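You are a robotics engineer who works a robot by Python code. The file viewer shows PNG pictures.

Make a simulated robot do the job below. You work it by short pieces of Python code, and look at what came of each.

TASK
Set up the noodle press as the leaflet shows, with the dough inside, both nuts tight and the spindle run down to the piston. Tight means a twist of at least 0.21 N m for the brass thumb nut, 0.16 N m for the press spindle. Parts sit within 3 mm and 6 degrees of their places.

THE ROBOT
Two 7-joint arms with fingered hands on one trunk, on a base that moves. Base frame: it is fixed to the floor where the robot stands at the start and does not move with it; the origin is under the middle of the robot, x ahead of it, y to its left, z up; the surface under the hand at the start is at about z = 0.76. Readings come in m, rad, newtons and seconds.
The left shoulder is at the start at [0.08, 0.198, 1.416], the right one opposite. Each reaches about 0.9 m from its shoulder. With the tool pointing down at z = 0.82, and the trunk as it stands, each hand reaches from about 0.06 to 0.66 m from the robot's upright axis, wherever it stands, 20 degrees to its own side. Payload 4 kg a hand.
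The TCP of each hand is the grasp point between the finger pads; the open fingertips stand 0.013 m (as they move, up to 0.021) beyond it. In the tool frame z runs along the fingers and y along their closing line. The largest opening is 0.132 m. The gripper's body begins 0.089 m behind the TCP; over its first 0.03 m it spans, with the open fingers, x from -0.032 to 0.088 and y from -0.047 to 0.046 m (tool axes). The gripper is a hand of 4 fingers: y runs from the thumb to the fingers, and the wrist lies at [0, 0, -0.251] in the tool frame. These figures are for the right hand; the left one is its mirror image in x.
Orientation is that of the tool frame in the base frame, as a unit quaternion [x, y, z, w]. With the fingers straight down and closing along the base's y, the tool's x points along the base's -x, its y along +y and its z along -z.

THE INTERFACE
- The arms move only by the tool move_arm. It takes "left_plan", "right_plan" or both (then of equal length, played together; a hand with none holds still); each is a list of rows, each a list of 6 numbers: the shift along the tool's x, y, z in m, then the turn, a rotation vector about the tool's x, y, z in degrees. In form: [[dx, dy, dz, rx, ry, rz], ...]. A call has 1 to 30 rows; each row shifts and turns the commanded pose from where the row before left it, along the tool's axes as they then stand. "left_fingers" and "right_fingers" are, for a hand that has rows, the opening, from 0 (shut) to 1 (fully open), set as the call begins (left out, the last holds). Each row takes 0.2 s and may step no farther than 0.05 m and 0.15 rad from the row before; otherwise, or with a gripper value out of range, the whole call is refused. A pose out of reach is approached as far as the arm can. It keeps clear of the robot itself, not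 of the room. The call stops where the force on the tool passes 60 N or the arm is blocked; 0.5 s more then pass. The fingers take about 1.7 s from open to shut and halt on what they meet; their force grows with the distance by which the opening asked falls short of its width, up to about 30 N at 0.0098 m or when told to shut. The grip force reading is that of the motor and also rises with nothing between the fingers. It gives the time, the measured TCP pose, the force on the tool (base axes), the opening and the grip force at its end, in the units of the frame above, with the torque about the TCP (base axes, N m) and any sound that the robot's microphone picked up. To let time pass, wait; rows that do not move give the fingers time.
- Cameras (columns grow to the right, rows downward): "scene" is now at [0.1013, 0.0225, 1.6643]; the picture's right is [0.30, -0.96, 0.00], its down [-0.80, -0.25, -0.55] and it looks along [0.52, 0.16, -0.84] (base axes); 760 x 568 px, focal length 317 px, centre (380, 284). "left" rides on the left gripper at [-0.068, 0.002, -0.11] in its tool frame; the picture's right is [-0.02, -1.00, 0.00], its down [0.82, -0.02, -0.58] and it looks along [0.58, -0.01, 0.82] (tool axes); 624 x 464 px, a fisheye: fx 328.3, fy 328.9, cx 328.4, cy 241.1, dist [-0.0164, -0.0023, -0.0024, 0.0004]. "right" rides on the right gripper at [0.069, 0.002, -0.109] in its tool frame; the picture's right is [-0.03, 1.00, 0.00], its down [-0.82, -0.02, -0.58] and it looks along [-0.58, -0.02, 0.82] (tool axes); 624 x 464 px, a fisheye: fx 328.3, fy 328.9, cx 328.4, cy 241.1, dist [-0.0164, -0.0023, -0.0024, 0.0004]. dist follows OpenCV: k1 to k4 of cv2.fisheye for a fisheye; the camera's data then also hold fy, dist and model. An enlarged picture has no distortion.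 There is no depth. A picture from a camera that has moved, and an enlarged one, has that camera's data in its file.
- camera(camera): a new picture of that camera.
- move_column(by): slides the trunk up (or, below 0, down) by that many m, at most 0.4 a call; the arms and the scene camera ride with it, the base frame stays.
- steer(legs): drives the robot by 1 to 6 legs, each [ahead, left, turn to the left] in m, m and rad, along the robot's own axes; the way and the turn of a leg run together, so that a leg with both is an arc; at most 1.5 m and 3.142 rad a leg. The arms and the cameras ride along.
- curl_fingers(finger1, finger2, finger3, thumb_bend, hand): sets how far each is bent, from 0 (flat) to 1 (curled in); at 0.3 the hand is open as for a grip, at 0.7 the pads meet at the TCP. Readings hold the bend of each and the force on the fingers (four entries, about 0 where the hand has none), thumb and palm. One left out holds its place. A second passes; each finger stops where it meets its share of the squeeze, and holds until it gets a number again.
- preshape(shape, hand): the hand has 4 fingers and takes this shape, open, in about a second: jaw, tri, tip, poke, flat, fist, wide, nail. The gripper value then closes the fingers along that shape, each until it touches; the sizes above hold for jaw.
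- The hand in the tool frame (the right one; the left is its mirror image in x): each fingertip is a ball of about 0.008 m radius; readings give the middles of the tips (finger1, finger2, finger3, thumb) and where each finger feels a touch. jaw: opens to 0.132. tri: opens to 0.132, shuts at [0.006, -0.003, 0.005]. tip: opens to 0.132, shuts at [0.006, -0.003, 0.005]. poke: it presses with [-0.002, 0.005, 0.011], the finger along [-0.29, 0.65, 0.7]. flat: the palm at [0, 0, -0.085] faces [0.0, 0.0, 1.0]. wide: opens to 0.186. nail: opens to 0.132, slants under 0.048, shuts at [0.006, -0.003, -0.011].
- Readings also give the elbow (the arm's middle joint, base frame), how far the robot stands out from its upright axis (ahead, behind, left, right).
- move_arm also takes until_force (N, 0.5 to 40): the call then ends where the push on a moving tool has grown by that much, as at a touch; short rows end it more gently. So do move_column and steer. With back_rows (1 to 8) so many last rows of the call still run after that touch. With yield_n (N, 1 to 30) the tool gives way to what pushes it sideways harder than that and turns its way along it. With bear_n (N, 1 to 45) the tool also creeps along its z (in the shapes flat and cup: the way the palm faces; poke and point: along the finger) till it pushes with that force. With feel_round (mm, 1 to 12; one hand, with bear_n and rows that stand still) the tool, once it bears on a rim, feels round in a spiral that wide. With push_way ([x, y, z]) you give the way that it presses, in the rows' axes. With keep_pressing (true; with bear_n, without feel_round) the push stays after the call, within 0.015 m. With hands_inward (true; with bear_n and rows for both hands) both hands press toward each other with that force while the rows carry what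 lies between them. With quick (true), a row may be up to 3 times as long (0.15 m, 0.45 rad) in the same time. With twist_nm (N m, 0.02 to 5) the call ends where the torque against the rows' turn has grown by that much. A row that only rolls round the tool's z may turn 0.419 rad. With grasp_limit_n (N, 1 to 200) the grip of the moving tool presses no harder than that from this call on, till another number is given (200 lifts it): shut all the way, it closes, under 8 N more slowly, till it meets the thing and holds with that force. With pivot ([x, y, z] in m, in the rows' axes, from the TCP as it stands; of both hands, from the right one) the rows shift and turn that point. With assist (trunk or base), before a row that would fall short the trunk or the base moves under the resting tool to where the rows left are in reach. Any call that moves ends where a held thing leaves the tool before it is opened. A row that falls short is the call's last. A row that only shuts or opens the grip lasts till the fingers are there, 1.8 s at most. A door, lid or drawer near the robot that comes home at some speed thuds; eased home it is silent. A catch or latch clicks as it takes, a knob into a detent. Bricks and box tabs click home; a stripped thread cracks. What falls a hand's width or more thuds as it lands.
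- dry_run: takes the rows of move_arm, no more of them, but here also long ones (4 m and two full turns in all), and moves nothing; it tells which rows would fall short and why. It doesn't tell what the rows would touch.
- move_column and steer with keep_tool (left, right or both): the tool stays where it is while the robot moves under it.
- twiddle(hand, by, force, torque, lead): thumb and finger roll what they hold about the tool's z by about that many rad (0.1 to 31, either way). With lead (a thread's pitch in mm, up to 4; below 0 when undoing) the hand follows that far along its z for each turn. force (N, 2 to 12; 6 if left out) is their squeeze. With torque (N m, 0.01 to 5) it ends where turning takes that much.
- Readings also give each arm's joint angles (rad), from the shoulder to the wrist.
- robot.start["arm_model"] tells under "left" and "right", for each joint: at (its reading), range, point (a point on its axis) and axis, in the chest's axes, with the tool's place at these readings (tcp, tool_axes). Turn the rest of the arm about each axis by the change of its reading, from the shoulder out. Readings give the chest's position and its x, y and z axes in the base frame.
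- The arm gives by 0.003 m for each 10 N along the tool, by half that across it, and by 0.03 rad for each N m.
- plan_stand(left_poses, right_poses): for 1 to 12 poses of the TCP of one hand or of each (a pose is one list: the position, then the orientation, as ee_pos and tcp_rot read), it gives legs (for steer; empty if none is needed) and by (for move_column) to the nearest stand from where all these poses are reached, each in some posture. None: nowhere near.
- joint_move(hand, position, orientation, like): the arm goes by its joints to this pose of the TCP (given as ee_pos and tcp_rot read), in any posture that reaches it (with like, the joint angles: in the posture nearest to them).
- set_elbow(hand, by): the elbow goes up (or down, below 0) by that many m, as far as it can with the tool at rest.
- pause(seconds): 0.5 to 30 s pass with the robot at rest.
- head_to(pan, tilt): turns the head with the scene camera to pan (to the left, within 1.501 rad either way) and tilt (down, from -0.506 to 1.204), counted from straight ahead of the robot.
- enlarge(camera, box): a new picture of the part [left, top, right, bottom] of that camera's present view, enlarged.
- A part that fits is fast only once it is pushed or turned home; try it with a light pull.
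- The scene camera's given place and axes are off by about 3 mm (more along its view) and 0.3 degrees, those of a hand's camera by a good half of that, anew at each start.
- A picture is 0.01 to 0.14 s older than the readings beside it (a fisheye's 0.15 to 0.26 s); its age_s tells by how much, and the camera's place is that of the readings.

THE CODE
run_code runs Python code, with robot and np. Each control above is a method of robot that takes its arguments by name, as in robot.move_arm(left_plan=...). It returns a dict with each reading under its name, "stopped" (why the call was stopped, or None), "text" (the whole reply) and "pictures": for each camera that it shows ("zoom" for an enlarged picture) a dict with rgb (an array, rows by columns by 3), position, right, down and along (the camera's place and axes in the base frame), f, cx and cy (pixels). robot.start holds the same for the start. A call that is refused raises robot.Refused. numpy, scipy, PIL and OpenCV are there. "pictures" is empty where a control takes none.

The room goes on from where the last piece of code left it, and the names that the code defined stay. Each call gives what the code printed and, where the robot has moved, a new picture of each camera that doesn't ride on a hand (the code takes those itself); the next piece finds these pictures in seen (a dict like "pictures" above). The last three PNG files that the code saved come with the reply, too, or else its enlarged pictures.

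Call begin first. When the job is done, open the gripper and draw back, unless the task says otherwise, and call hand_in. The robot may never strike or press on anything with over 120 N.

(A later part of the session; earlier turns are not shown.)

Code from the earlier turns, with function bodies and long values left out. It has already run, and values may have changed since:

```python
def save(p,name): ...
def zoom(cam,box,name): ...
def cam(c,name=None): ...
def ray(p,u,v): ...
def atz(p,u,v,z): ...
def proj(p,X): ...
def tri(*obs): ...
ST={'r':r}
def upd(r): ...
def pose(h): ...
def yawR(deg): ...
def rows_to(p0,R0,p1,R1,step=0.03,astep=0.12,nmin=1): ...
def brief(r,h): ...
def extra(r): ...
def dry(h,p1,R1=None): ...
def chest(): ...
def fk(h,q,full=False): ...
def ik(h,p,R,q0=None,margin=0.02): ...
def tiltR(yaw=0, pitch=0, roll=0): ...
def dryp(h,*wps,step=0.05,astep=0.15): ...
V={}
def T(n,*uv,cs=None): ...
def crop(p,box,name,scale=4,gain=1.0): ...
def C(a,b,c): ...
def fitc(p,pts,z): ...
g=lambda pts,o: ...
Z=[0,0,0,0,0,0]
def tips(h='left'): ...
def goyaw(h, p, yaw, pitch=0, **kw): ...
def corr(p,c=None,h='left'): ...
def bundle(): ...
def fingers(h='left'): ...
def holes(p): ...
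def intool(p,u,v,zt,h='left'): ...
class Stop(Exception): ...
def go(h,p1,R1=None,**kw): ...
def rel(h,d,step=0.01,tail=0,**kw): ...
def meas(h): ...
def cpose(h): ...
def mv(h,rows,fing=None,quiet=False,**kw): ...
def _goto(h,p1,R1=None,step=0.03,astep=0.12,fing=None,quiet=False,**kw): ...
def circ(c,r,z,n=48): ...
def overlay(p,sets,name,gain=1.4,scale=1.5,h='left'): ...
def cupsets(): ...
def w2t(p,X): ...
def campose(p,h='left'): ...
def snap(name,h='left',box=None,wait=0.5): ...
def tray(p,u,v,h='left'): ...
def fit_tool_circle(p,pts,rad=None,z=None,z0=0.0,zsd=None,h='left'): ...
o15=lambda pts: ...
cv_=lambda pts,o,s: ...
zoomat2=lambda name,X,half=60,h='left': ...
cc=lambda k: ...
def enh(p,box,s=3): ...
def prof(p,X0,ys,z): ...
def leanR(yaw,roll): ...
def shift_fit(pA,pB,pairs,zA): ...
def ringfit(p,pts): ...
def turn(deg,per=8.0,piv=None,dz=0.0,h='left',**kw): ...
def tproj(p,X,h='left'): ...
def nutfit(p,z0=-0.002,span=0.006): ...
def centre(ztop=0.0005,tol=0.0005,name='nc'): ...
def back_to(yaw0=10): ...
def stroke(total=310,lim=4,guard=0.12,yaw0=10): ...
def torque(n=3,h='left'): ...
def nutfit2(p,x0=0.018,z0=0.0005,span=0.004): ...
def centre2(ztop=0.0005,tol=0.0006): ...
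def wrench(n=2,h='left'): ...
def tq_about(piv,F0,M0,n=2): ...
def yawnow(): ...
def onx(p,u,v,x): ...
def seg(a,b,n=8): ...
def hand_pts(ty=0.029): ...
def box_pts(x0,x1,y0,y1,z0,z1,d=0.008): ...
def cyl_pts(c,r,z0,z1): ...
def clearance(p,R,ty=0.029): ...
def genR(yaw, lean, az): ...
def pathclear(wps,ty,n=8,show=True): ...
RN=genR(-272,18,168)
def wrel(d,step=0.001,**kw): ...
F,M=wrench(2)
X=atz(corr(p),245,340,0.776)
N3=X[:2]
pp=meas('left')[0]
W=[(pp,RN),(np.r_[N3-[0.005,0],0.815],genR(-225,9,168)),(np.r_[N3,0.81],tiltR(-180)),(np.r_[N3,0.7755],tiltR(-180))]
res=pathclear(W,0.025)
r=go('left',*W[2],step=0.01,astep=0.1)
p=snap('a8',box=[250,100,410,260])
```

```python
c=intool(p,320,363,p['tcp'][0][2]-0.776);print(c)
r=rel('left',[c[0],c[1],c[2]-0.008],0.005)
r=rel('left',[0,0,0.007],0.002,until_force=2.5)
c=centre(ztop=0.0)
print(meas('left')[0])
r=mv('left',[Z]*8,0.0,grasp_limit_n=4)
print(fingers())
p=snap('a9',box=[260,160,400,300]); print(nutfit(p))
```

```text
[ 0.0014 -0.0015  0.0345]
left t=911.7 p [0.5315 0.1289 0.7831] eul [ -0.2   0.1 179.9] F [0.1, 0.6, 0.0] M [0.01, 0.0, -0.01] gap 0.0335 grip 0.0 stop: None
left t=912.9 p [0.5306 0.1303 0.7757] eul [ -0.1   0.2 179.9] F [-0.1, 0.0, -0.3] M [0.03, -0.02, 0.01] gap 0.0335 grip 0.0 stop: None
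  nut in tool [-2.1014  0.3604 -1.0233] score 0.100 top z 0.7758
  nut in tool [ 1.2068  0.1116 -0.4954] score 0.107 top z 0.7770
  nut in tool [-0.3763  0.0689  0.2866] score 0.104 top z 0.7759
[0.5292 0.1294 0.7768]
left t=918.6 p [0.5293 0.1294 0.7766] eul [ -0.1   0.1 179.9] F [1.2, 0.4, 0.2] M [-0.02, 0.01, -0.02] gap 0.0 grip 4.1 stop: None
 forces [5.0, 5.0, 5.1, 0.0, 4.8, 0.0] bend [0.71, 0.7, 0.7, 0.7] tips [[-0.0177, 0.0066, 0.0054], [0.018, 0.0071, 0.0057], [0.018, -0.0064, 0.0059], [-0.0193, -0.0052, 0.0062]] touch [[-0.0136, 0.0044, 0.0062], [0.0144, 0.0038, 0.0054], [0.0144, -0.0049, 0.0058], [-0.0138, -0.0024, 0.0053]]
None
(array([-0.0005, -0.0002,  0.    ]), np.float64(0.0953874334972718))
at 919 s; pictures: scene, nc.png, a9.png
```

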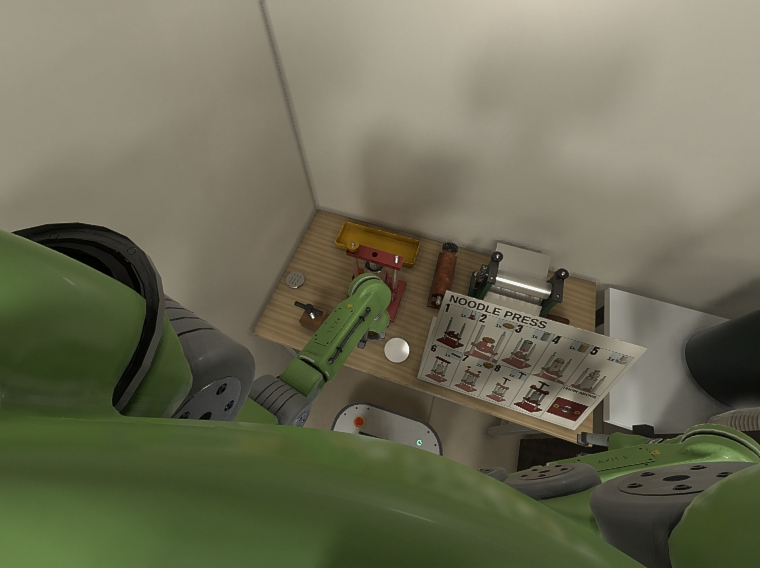

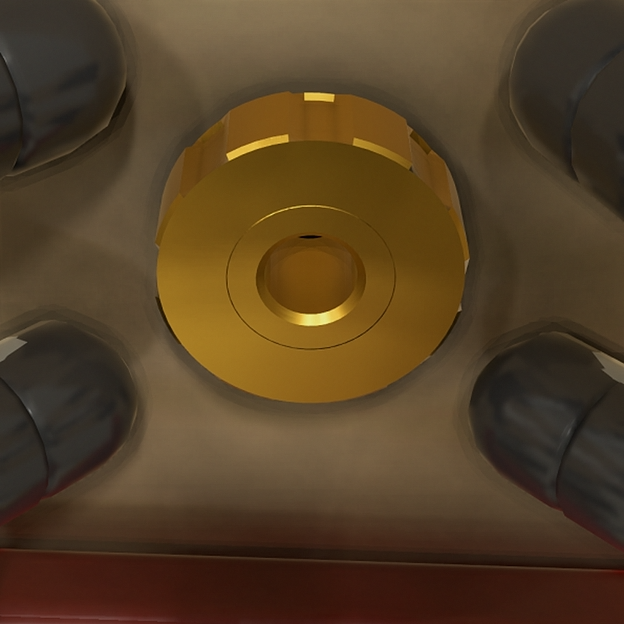

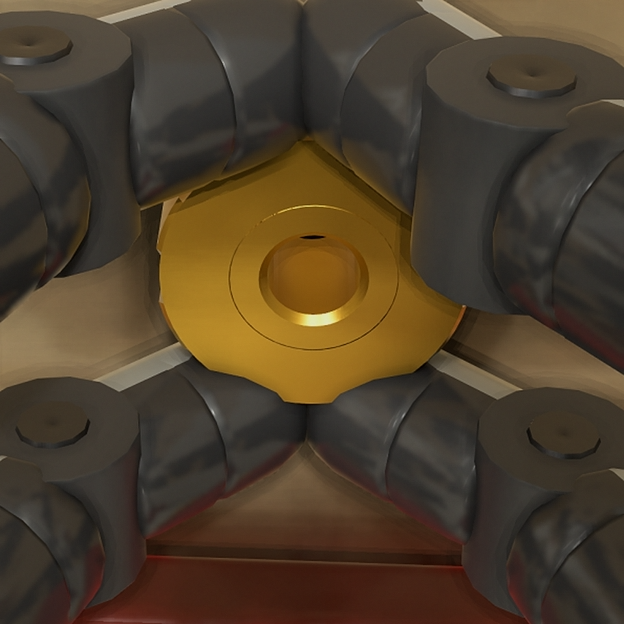

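```python
r=mv('left',[Z]*4,0.0,grasp_limit_n=7,quiet=True)
pp=meas('left')[0]
W=[(pp,tiltR(-180)),((0.53,0.13,0.82),tiltR(-180)),((0.54,0.13,0.92),tiltR(-180)),((0.555,0.125,1.05),tiltR(-180)),((0.60,0.11,1.052),tiltR(-100)),((0.6214,0.1011,1.05),tiltR(-5))]
res=pathclear(W,0.008)
assert dryp('left',*W[1:])
r=go('left',*W[1],step=0.008)
for w in W[2:]: r=go('left',*w,step=0.015,astep=0.1)
ST['yawleft']=-5
print(r['left_joint angles'])
p=snap('b0',box=[260,100,400,300]); print(nutfit(snap('tmp',box=[260,160,400,300])))
```

```text
[0.529 0.129 0.777] -> [0.53 0.13 0.82] 0.0245 saucer t=0.00
[0.53 0.13 0.82] -> [0.54 0.13 0.92] 0.0407 bar t=0.00
[0.54 0.13 0.92] -> [0.555 0.125 1.05 ] 0.0439 barrel t=0.25
[0.555 0.125 1.05 ] -> [0.6   0.11  1.052] 0.0347 postR t=1.00
[0.6   0.11  1.052] -> [0.621 0.101 1.05 ] 0.0180 postR t=1.00
29 every row is in reach
left t=921.7 p [0.5296 0.1287 0.8212] eul [ -0.1  -0.3 179.8] F [-0.2, 0.0, -0.7] M [0.0, 0.02, -0.02] gap 0.0 grip 7.2 stop: None
left t=923.5 p [0.5402 0.1293 0.9201] eul [ -0.1  -0.2 179.8] F [0.5, -0.1, -0.5] M [-0.01, 0.01, 0.01] gap 0.0 grip 6.8 stop: None
left t=925.8 p [0.5547 0.1248 1.0505] eul [  -0.1   -0.2 -179.7] F [0.2, -0.6, 0.5] M [0.01, 0.02, -0.06] gap 0.0 grip 6.9 stop: None
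left t=929.7 p [0.6008 0.1092 1.0508] eul [   0.1    0.2 -100. ] F [-0.3, -1.1, -0.4] M [-0.02, -0.01, 0.03] gap 0.0 grip 6.9 stop: None
left t=933.6 p [0.621  0.102  1.0502] eul [ 0.3 -0.1 -4.9] F [0.4, -0.4, -0.5] M [-0.01, 0.01, 0.04] gap 0.0 grip 7.3 stop: None
[-0.248, -0.468, 1.576, 0.827, 0.986, -2.51, 2.726]
(array([-0.0008, -0.0003, -0.0009]), np.float64(0.14840379581024146))
at 935 s; pictures: scene, b0.png, tmp.png
```

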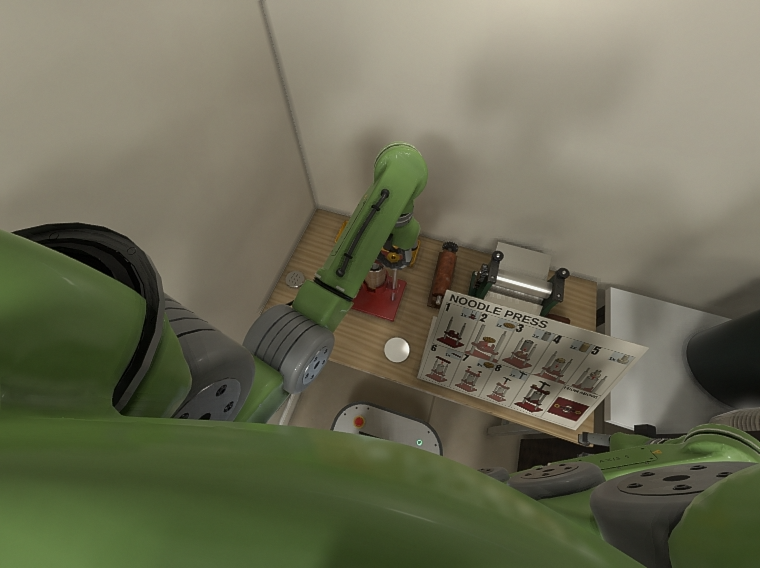

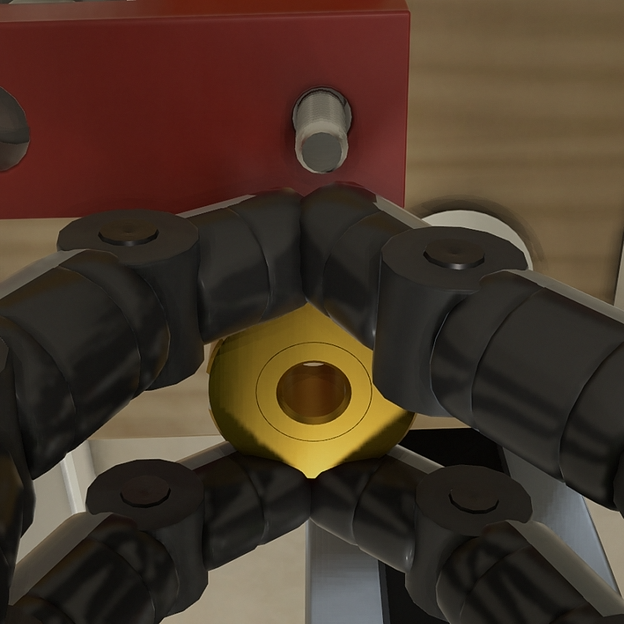

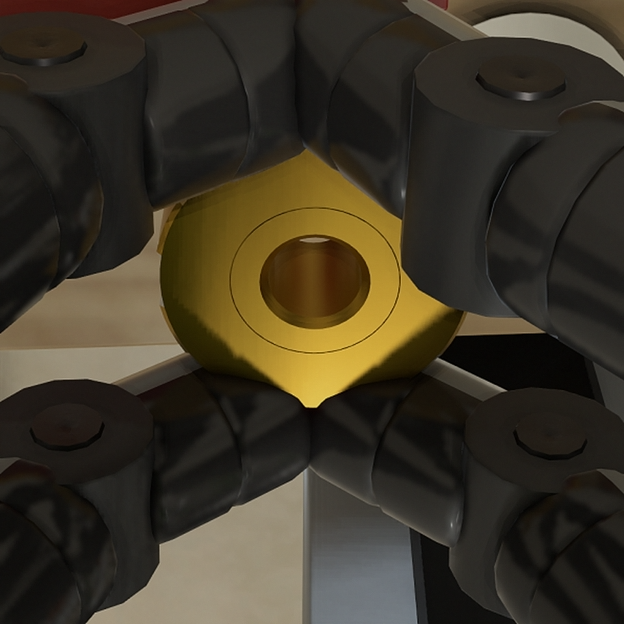

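```python
p=V['b0']; print(p['tcp'][0], intool(p,321,152,p['tcp'][0][2]-1.0198))
p=snap('b1',box=[302,112,362,172]); print(p['tcp'][0])
```

```text
[0.6222 0.1015 1.049 ] [-0.0241 -0.001   0.0292]
[0.6222 0.1015 1.049 ]
at 935 s; pictures: scene, b1.png
```

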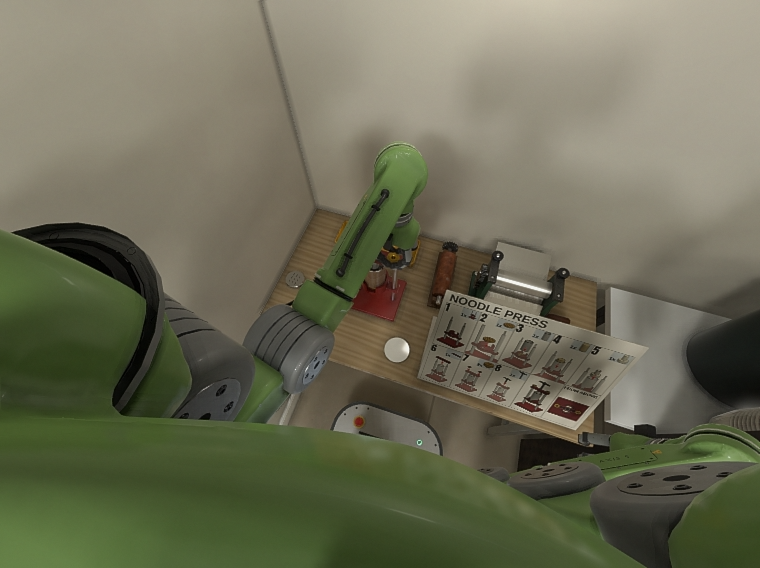

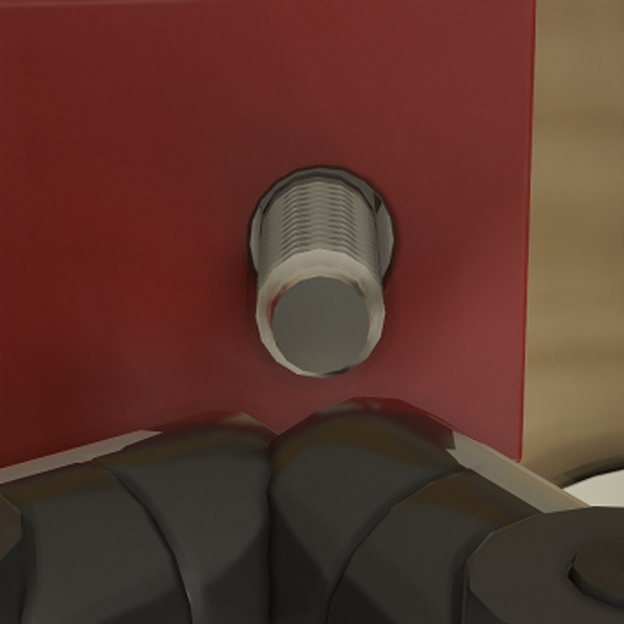

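```python
c=intool(p,320,324,p['tcp'][0][2]-1.0198); print(c, p['tcp'][0]+p['tcp'][1].apply(c))
d=c[:2]-np.array([-0.0006,-0.0003])
r=rel('left',[d[0],d[1],0.0],0.005)
r=rel('left',[0,0,0.009],0.003,until_force=2.5)
r=rel('left',[0,0,0.010],0.001,until_force=2.5)
F,M=wrench(2);print(F,meas('left')[0])
p=snap('b2',box=[260,160,400,300]); print(nutfit(p))
```

```text
[-0.0242 -0.001   0.0292] [0.6464 0.0985 1.0198]
left t=936.4 p [0.6439 0.1    1.0485] eul [-0.1 -0.1 -5. ] F [0.6, -0.1, -0.1] M [0.0, 0.01, 0.0] gap 0.0 grip 7.7 stop: None
left t=937.4 p [0.6434 0.0983 1.0398] eul [-0.1 -0.1 -5. ] F [0.6, -0.1, -0.6] M [-0.03, 0.02, -0.02] gap 0.0 grip 7.5 stop: None
left t=939.7 p [0.6446 0.0983 1.0312] eul [-0.1 -0.2 -5. ] F [0.6, 0.2, -0.5] M [0.0, -0.03, 0.04] gap 0.0 grip 7.1 stop: None
[ 0.45  0.6  -0.65] [0.6446 0.0983 1.0311]
(array([-0.0008, -0.0003, -0.001 ]), np.float64(0.14781125983862534))
at 941 s; pictures: scene, b2.png
```

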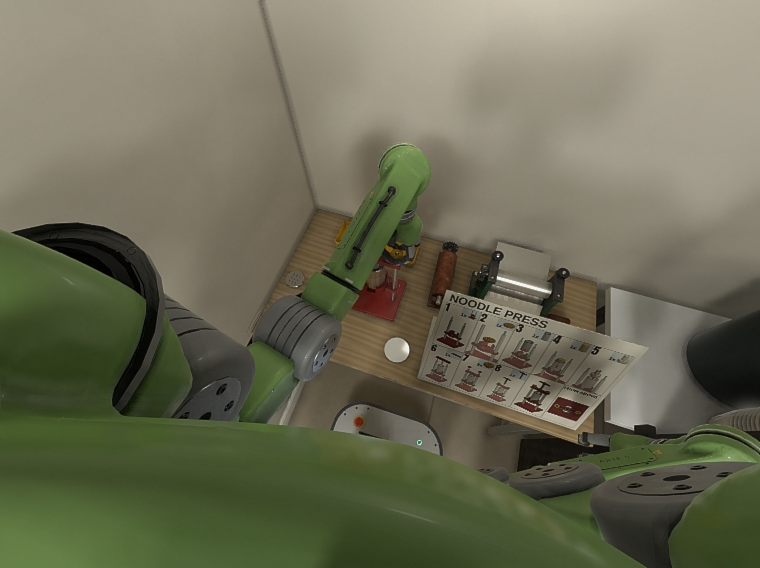

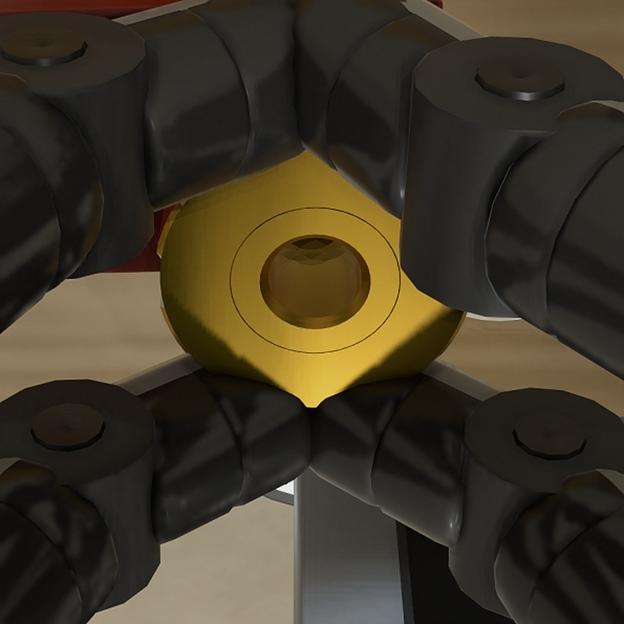

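```python
r=rel('left',[0,0,0.012],0.001,until_force=2.5)
F,M=wrench(2);print(F,meas('left')[0])
r=mv('left',[Z]*8,bear_n=3)
F,M=wrench(2);print(F,meas('left')[0])
p=snap('b3',box=[260,160,400,300]); print(nutfit(p))
```

```text
left t=943.5 p [0.6452 0.1002 1.0235] eul [-0.1 -0.2 -5. ] F [0.7, 0.0, -0.8] M [0.0, 0.0, 0.0] gap 0.0 grip 7.0 stop: stopped in row 8 (left hand): the force on the tool changed by as much as was asked; the commanded pose now lies on the row's line, as far along as the tool got
   > stopped in row 8 (left hand): the force on the tool changed by as much as was asked; the commanded pose now lies on the row's line, as far along as the tool got
[ 0.8 -0.3 -0.8] [0.6452 0.1002 1.0235]
left t=946.5 p [0.6452 0.1002 1.0232] eul [-0.1 -0.2 -5. ] F [0.4, -0.8, 1.9] M [0.0, -0.04, 0.02] gap 0.0 grip 7.0 stop: None
[-0.1  0.4  2.5] [0.6452 0.1002 1.0232]
(array([-0.0008, -0.0004, -0.0011]), np.float64(0.14756183243366014))
at 948 s; pictures: scene, b3.png
```

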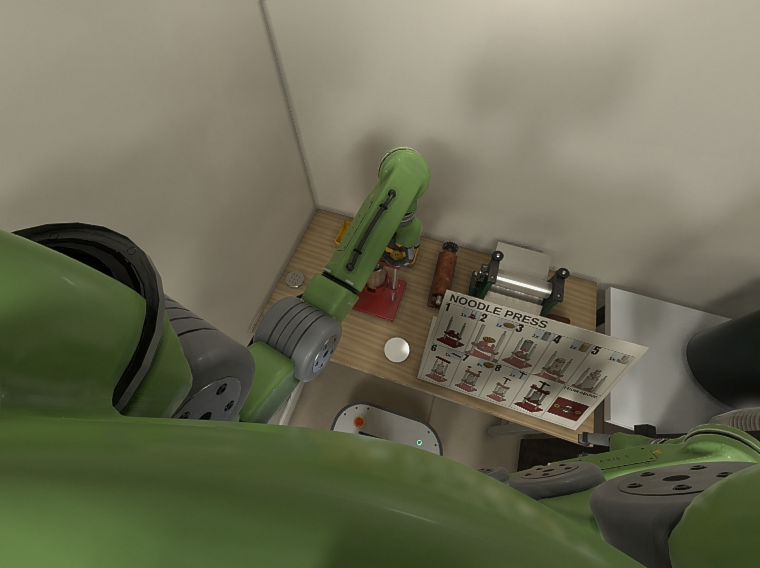

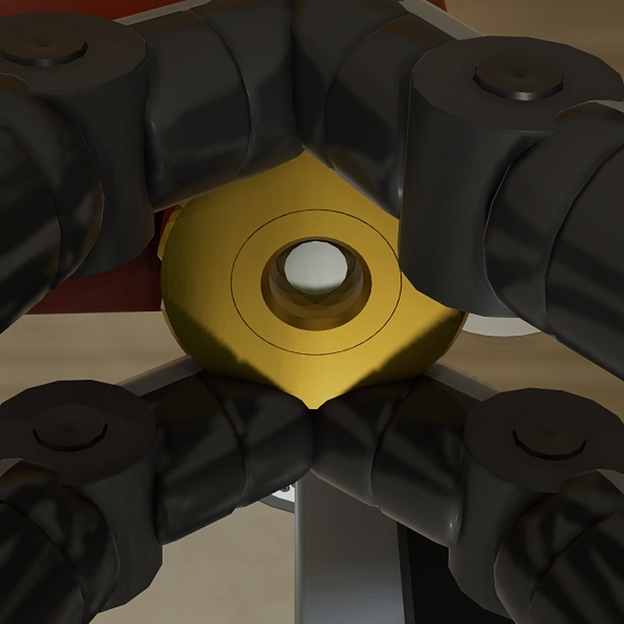

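```python
r=mv('left',[Z]*4,0.0,grasp_limit_n=4,quiet=True)
r=turn(310,per=11,bear_n=2,twist_nm=0.12); print(r['left_joint angles'])
p=snap('b4',box=[260,160,400,300]); print(nutfit(p))
```

```text
left t=955.3 p [0.645  0.0997 1.0219] eul [ 0.   0.1 45.2] F [-0.2, -0.1, 0.5] M [0.05, -0.02, 0.05] gap 0.0 grip 4.5 stop: None
[-0.234, -0.117, 0.922, 1.262, 1.319, -2.882, -2.372]
(array([-0.0006, -0.0006, -0.0007]), np.float64(0.12904916158781277))
at 956 s; pictures: scene, b4.png
```

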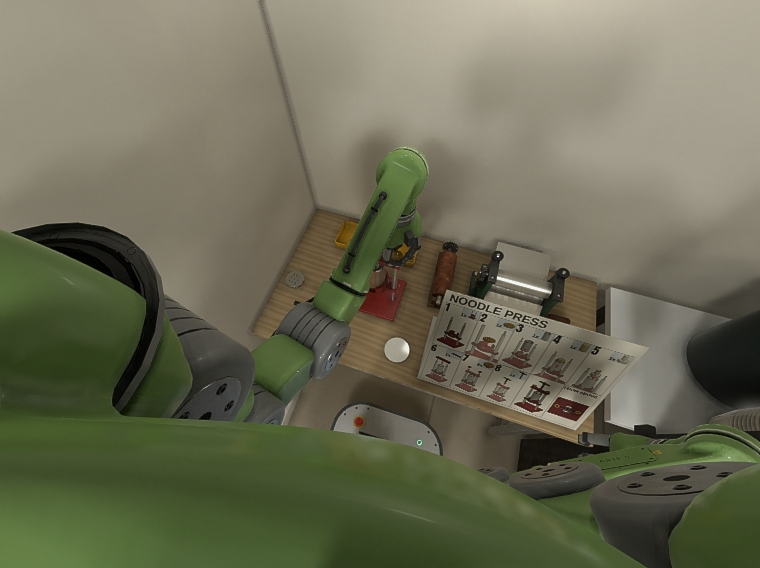

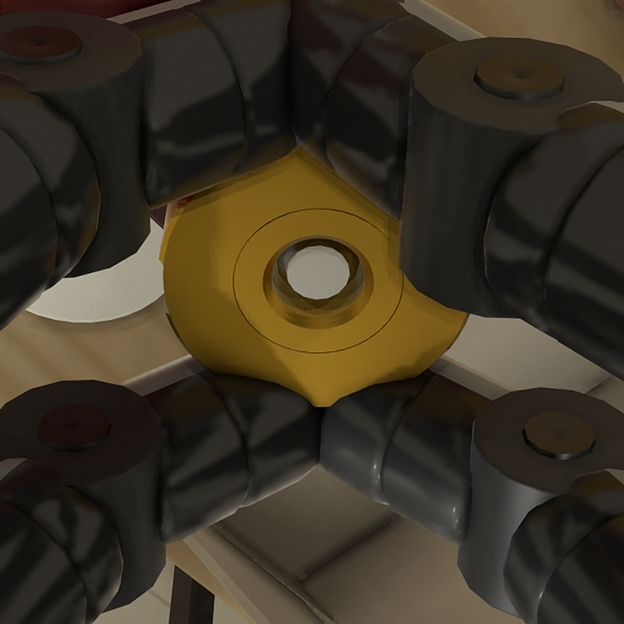

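```python
print([ (j['range']) for j in robot.start['arm_model']['left']['joints']] if 'joints' in robot.start['arm_model']['left'] else robot.start['arm_model']['left'].keys())
for i in range(2):
    r=stroke(310,4,0.12,-5)
    if r['stopped']: break
p=snap('b5',box=[260,160,400,300]); print(nutfit(p))
```

```text
dict_keys(['at', 'range', 'point', 'axis', 'slides', 'tcp', 'tool_axes'])
  nut in tool [-0.5428 -0.8606 -1.1677] score 0.147 top z 1.0228
  nut in tool [-0.3424  0.3456  0.7527] score 0.145 top z 1.0229
left t=972.1 p [0.6462 0.0986 1.02  ] eul [ 0.1 -0.  44.4] F [-4.0, 0.1, 2.0] M [0.05, 0.05, 0.03] gap 0.0024 grip 4.2 stop: None
   [-0.237, -0.099, 0.895, 1.269, 1.316, -2.883, -2.379]
  nut in tool [ 0.1083 -0.1088 -1.1191] score 0.148 top z 1.0213
  nut in tool [-0.1401 -0.21    0.8761] score 0.147 top z 1.0220
left t=988.9 p [0.645  0.0988 1.0197] eul [ 0.3  0.  45. ] F [0.6, -0.1, 3.4] M [-0.02, 0.02, 0.05] gap 0.0 grip 3.1 stop: None
   [-0.237, -0.099, 0.888, 1.276, 1.316, -2.882, -2.374]
(array([-0.0005,  0.0004, -0.0008]), np.float64(0.13835170977882416))
at 989 s; pictures: scene, nc.png, b5.png
```

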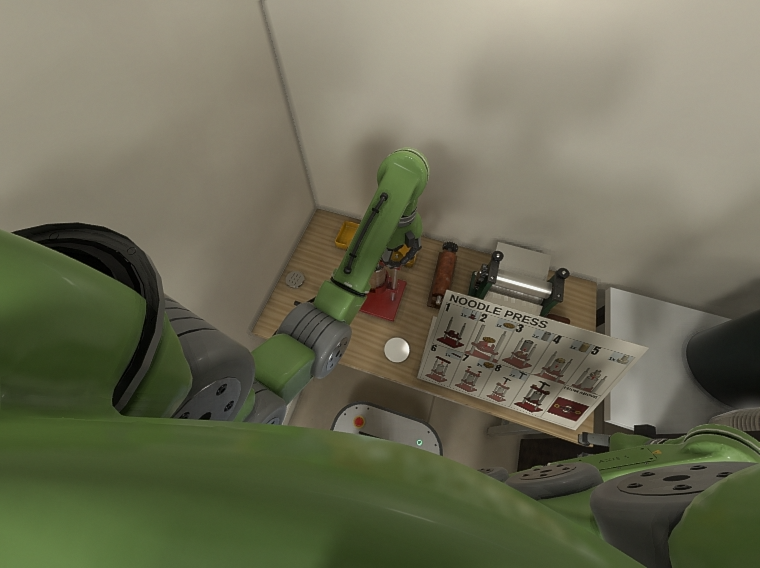

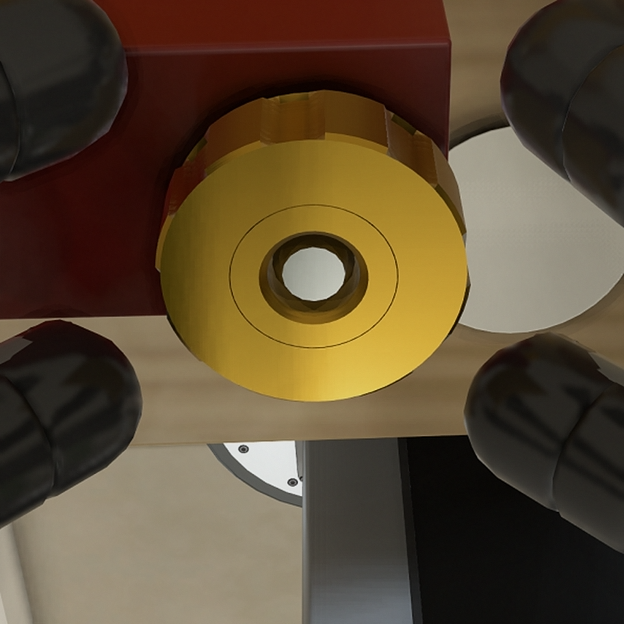

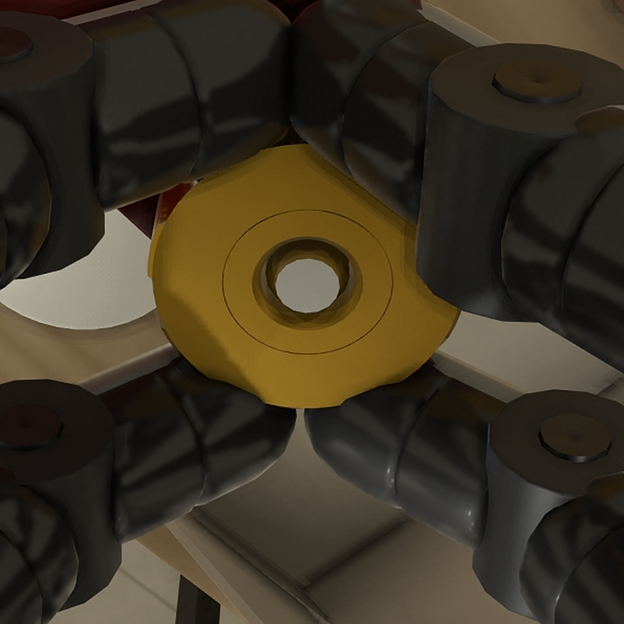

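```python
print(robot.start['arm_model']['left']['range'])
for i in range(3):
    r=stroke(310,4,0.12,-5)
    if r['stopped']: break
p=snap('b6',box=[260,160,400,300]); print(nutfit(p))
```

```text
[[-1.8675, 1.8675], [-1.15192, 2.16421], [-0.45379, 1.65806], [0.03491, 2.56563], [-2.86234, 2.86234], [-2.86234, 2.86234], [-3.00197, 3.00197]]
  nut in tool [-1.0469 -0.0292 -1.3818] score 0.148 top z 1.0201
  nut in tool [0.4449 0.306  0.3063] score 0.147 top z 1.0202
  nut in tool [0.4771 0.3181 0.3067] score 0.149 top z 1.0202
  nut in tool [-0.068  -0.6439  0.6747] score 0.146 top z 1.0195
left t=1007.7 p [0.645  0.1003 1.019 ] eul [ 0.1  0.1 44.5] F [-3.5, -0.2, 1.9] M [-0.02, 0.01, -0.01] gap 0.0047 grip 3.6 stop: None
   [-0.236, -0.093, 0.874, 1.281, 1.316, -2.883, -2.382]
  nut in tool [ 0.5656 -0.9641 -1.3666] score 0.148 top z 1.0194
  nut in tool [-0.3542  0.2037  0.025 ] score 0.148 top z 1.0203
left t=1023.4 p [0.6431 0.0978 1.0169] eul [ 0.1 -0.1 89.5] F [-1.0, -0.2, 1.2] M [0.03, 0.0, 0.11] gap 0.0036 grip 4.2 stop: stopped in row 26 (left hand): the torque grew by the amount asked; the commanded pose is now the measured one
   > stopped in row 26 (left hand): the torque grew by the amount asked; the commanded pose is now the measured one
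   [-0.237, -0.096, 0.867, 1.29, 1.299, -2.862, -1.613]
(array([-0.0011, -0.0001, -0.0017]), np.float64(0.10583237343392103))
at 1024 s; pictures: scene, nc.png, b6.png
```

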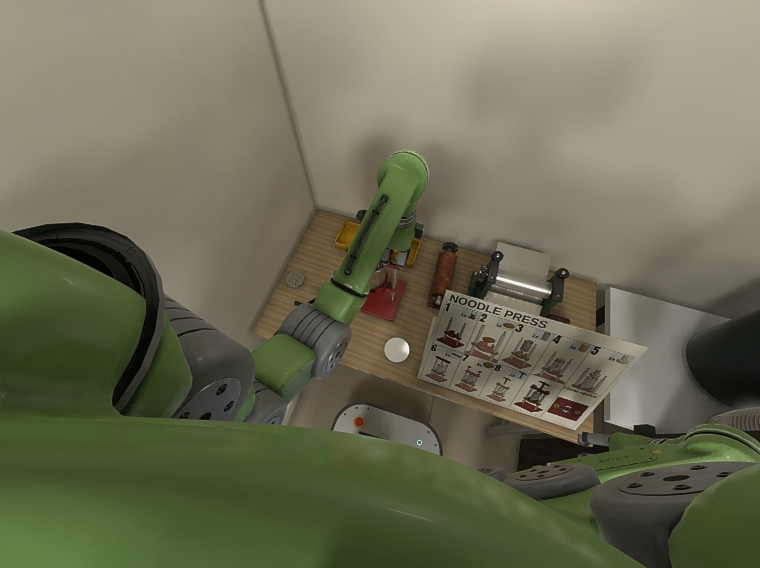

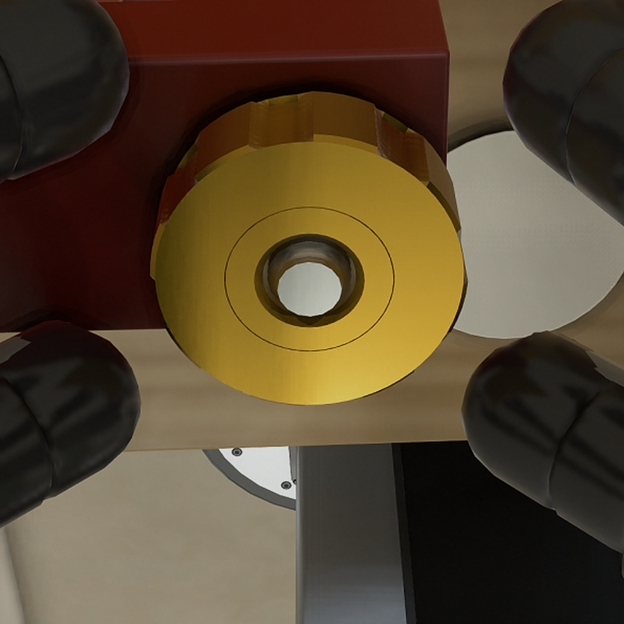

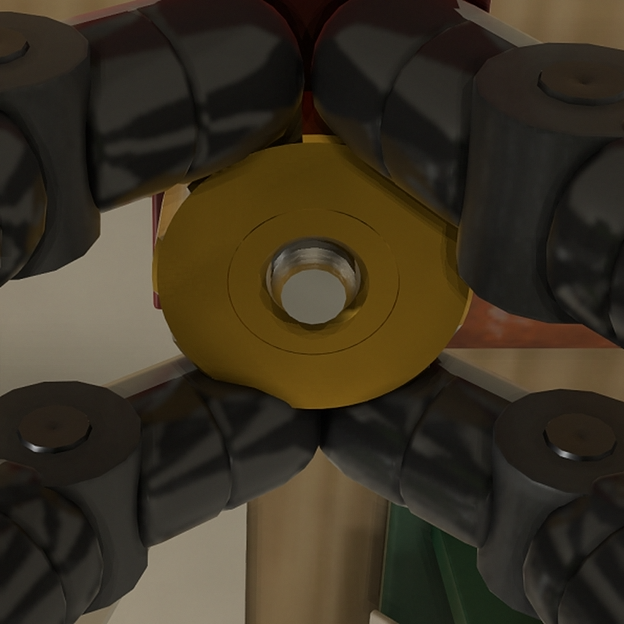

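```python
r=mv('left',[Z]*5,0.33,quiet=True)
r=rel('left',[0,0,-0.002],0.002,quiet=True)
r=back_to(-5); ST['yawleft']=-5
c=centre()
r=rel('left',[-0.018,0,0],0.004)
c=centre2()
F0,M0=wrench(4);print(F0,M0, ST['r']['left_joint angles'])
r=mv('left',[Z]*8,0.0,grasp_limit_n=8)
print(fingers())
p=snap('b7',box=[240,160,420,340])
```

```text
nut in tool [0.6339 0.5701 0.3158] score 0.147 top z 1.0190
  nut in tool [-0.4931  0.9051  0.7022] score 0.147 top z 1.0189
  nut in tool [-0.3863 -0.536   0.4914] score 0.148 top z 1.0198
  nut in tool [ 0.7974 -0.0673 -0.0817] score 0.150 top z 1.0195
left t=1034.5 p [0.6644 0.0979 1.019 ] eul [-0.1  0.2 -5.3] F [0.5, 0.5, 0.7] M [-0.03, 0.01, 0.0] gap 0.0442 grip 0.1 stop: None
  nut in tool [17.9915 -0.1336  1.2777] score 0.159 top z 1.0190
[-0.175  0.075 -0.525] [0.0075 0.01   0.0075] [-0.229, -0.257, 1.468, 0.609, 0.841, -2.297, 2.546]
left t=1044.0 p [0.6641 0.0977 1.0188] eul [-0.   0.1 -5.4] F [0.6, -1.6, -0.8] M [0.0, -0.06, 0.01] gap 0.0077 grip 8.1 stop: None
 forces [0.0, 6.5, 7.0, 0.1, 0.0, 0.1] bend [0.71, 0.63, 0.63, 0.71] tips [[-0.0181, 0.0062, 0.0043], [0.0185, 0.0188, 0.0051], [0.0175, -0.0193, 0.0049], [-0.0173, -0.0047, 0.0043]] touch [None, [0.0178, 0.0133, 0.0049], [0.0177, -0.0137, 0.0053], None]
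None
at 1045 s; pictures: scene, nc.png, nd.png, b7.png
```

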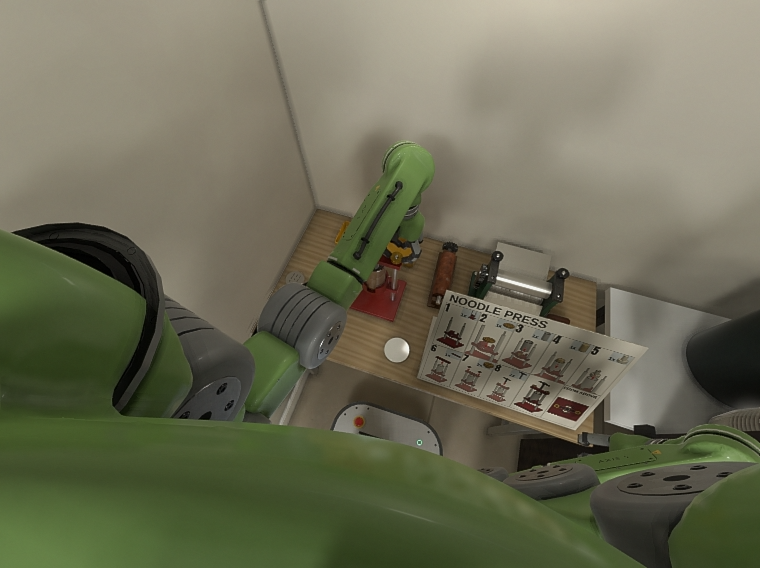

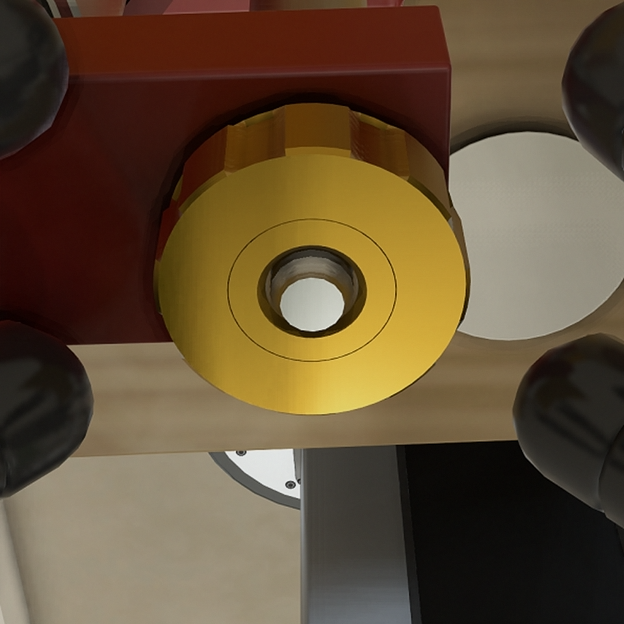

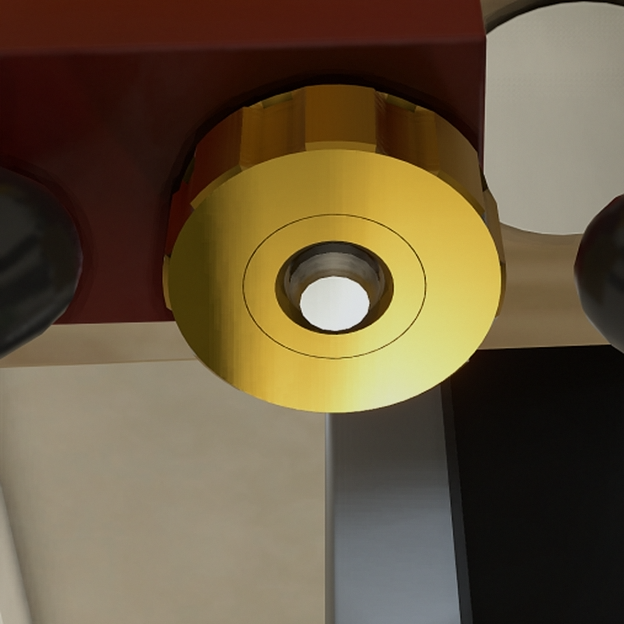

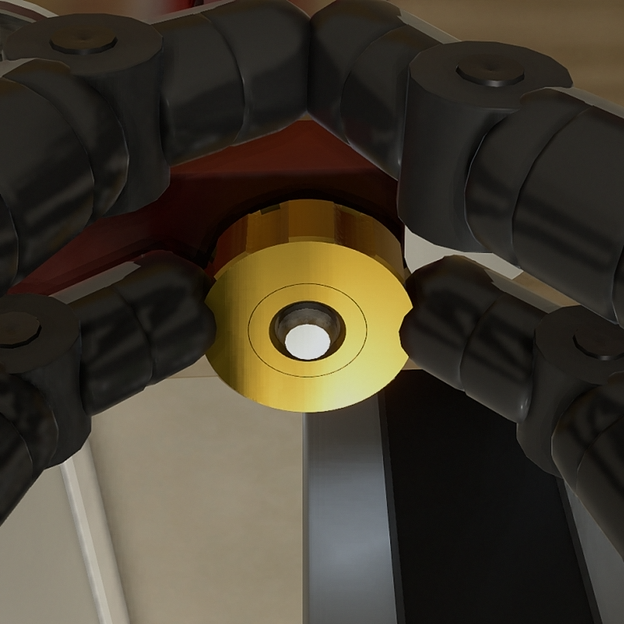

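```python
r=mv('left',[Z]*5,0.0,grasp_limit_n=20,quiet=True); print(fingers())
piv=[0.018,0]
print(tq_about(piv,F0,M0,3))
for i in range(18):
    r=mv('left',[[0,0,0,0,0,1.5]]*2+[Z],pivot=[0.018,0,0],quiet=True)
    t,F=tq_about(piv,F0,M0,4)
    print(i,'yaw %.1f'%yawnow(),'tq %.3f'%t,F,r['stopped'],r.get('sound'))
    if t>0.295 or np.linalg.norm(F)>9 or r['stopped']: break
print(fingers())
p=snap('b8',box=[240,160,420,340])
```

```text
forces [0.0, 17.0, 17.6, 0.1, 0.0, 0.0] bend [0.71, 0.64, 0.64, 0.72] tips [[-0.0183, 0.0055, 0.0041], [0.0181, 0.0181, 0.0044], [0.0175, -0.0196, 0.0052], [-0.0182, -0.004, 0.0036]] touch [None, [0.0175, 0.0144, 0.0042], [0.0175, -0.0139, 0.005], None]
None
(np.float64(-0.0059727071860765524), array([-0.125 , -0.275 , -1.4083]))
0 yaw -7.8 tq 0.103 [ 0.275 -0.3   -0.875] None None
1 yaw -10.6 tq 0.178 [ 0.3  -2.15 -0.6 ] None None
2 yaw -13.4 tq 0.198 [ 0.3   -1.325 -0.025] None None
3 yaw -16.6 tq 0.233 [ 0.55  -1.125  2.05 ] None None
4 yaw -19.5 tq 0.242 [ 0.55  -1.825 -0.225] None None
5 yaw -22.6 tq 0.256 [ 0.175 -1.65  -0.225] None None
6 yaw -25.4 tq 0.265 [ 0.45  -1.475 -0.7  ] None None
7 yaw -28.4 tq 0.342 [-0.45  -1.675 -0.025] None None
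 forces [0.0, 19.1, 21.2, 0.0, 0.0, 0.0] bend [0.71, 0.64, 0.63, 0.72] tips [[-0.0183, 0.0055, 0.0041], [0.0181, 0.0181, 0.0044], [0.0175, -0.0196, 0.0052], [-0.0182, -0.004, 0.0036]] touch [None, [0.0182, 0.0143, 0.0042], [0.019, -0.0148, 0.0052], None]
None
at 1077 s; pictures: scene, b8.png
```

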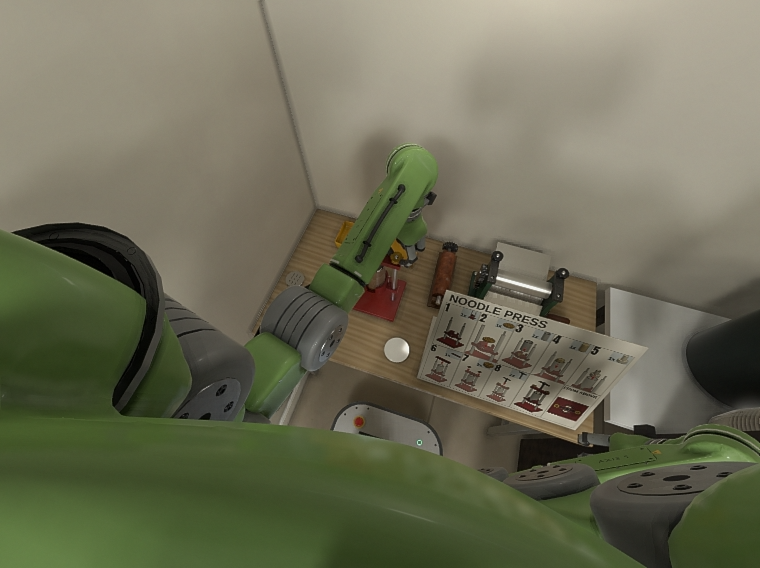

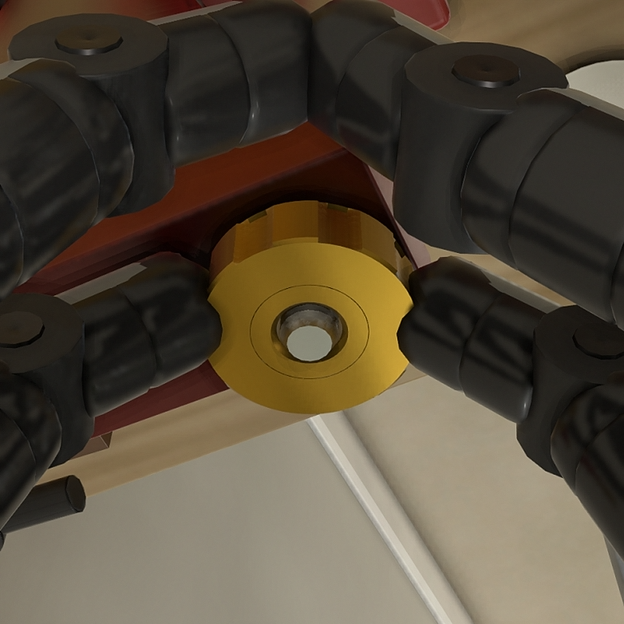

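```python
print(tq_about(piv,F0,M0,6))
r=mv('left',[Z]*6,0.33,grasp_limit_n=200)
print(tq_about(piv,F0,M0,4))
p=snap('b9',box=[240,160,420,340])
r=rel('left',[0,0,-0.03],0.005)
ST['yawleft']=yawnow()
p=snap('b10')
```

```text
(np.float64(0.313694301643773), array([-0.8083, -1.9083, -0.575 ]))
left t=1085.1 p [0.6613 0.0907 1.0191] eul [  0.2  -0.2 -29. ] F [-0.1, 0.3, -0.3] M [0.01, 0.01, 0.0] gap 0.0426 grip 0.0 stop: None
(np.float64(-0.01791298141424611), array([-0.35, -0.15,  0.8 ]))
left t=1089.7 p [0.6619 0.0915 1.0474] eul [  0.2  -0.2 -29. ] F [-0.1, -0.8, 0.9] M [0.0, 0.01, -0.02] gap 0.0426 grip 0.0 stop: None
at 1090 s; pictures: scene, b9.png, b10.png
```

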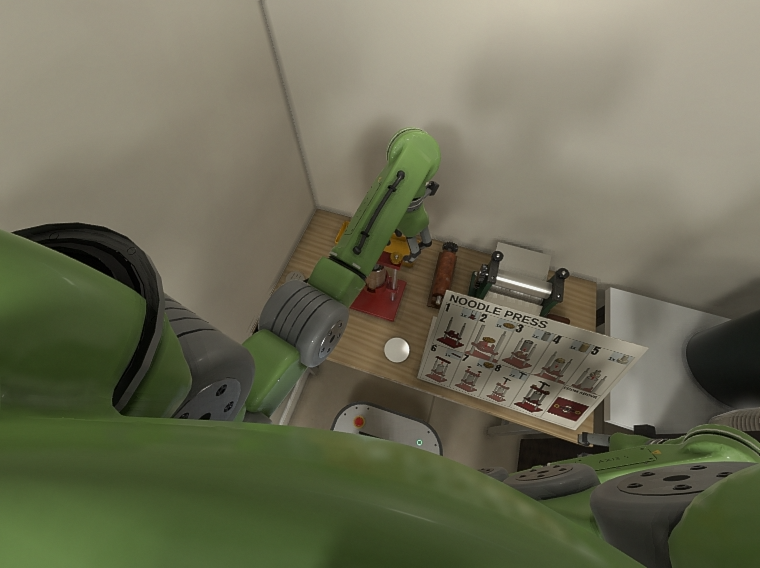

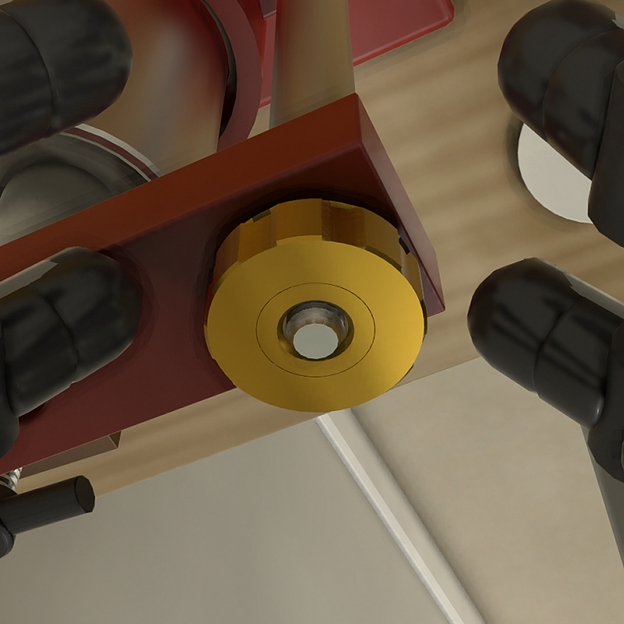

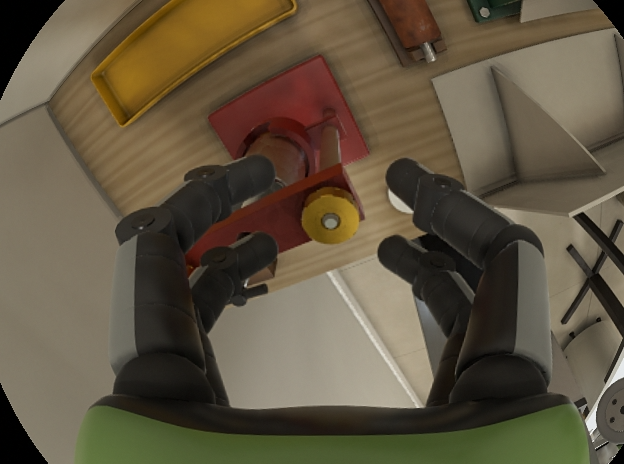

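```python
r=go('left',(0.632,0.156,1.05),tiltR(-2),step=0.015); ST['yawleft']=-2
p=snap('h0',box=[250,90,410,250])
zoom('scene',[480,365,600,435],'s1.png')
pp=cam('scene','s0.png') if False else None
zoom('scene',[280,285,350,345],'s2.png')
```

```text
left t=1091.6 p [0.6325 0.1559 1.051 ] eul [ 0.1  0.1 -2.3] F [0.2, 0.2, -0.2] M [0.01, 0.01, 0.03] gap 0.0426 grip 0.2 stop: None
at 1092 s; pictures: scene, h0.png, s1.png, s2.png
```

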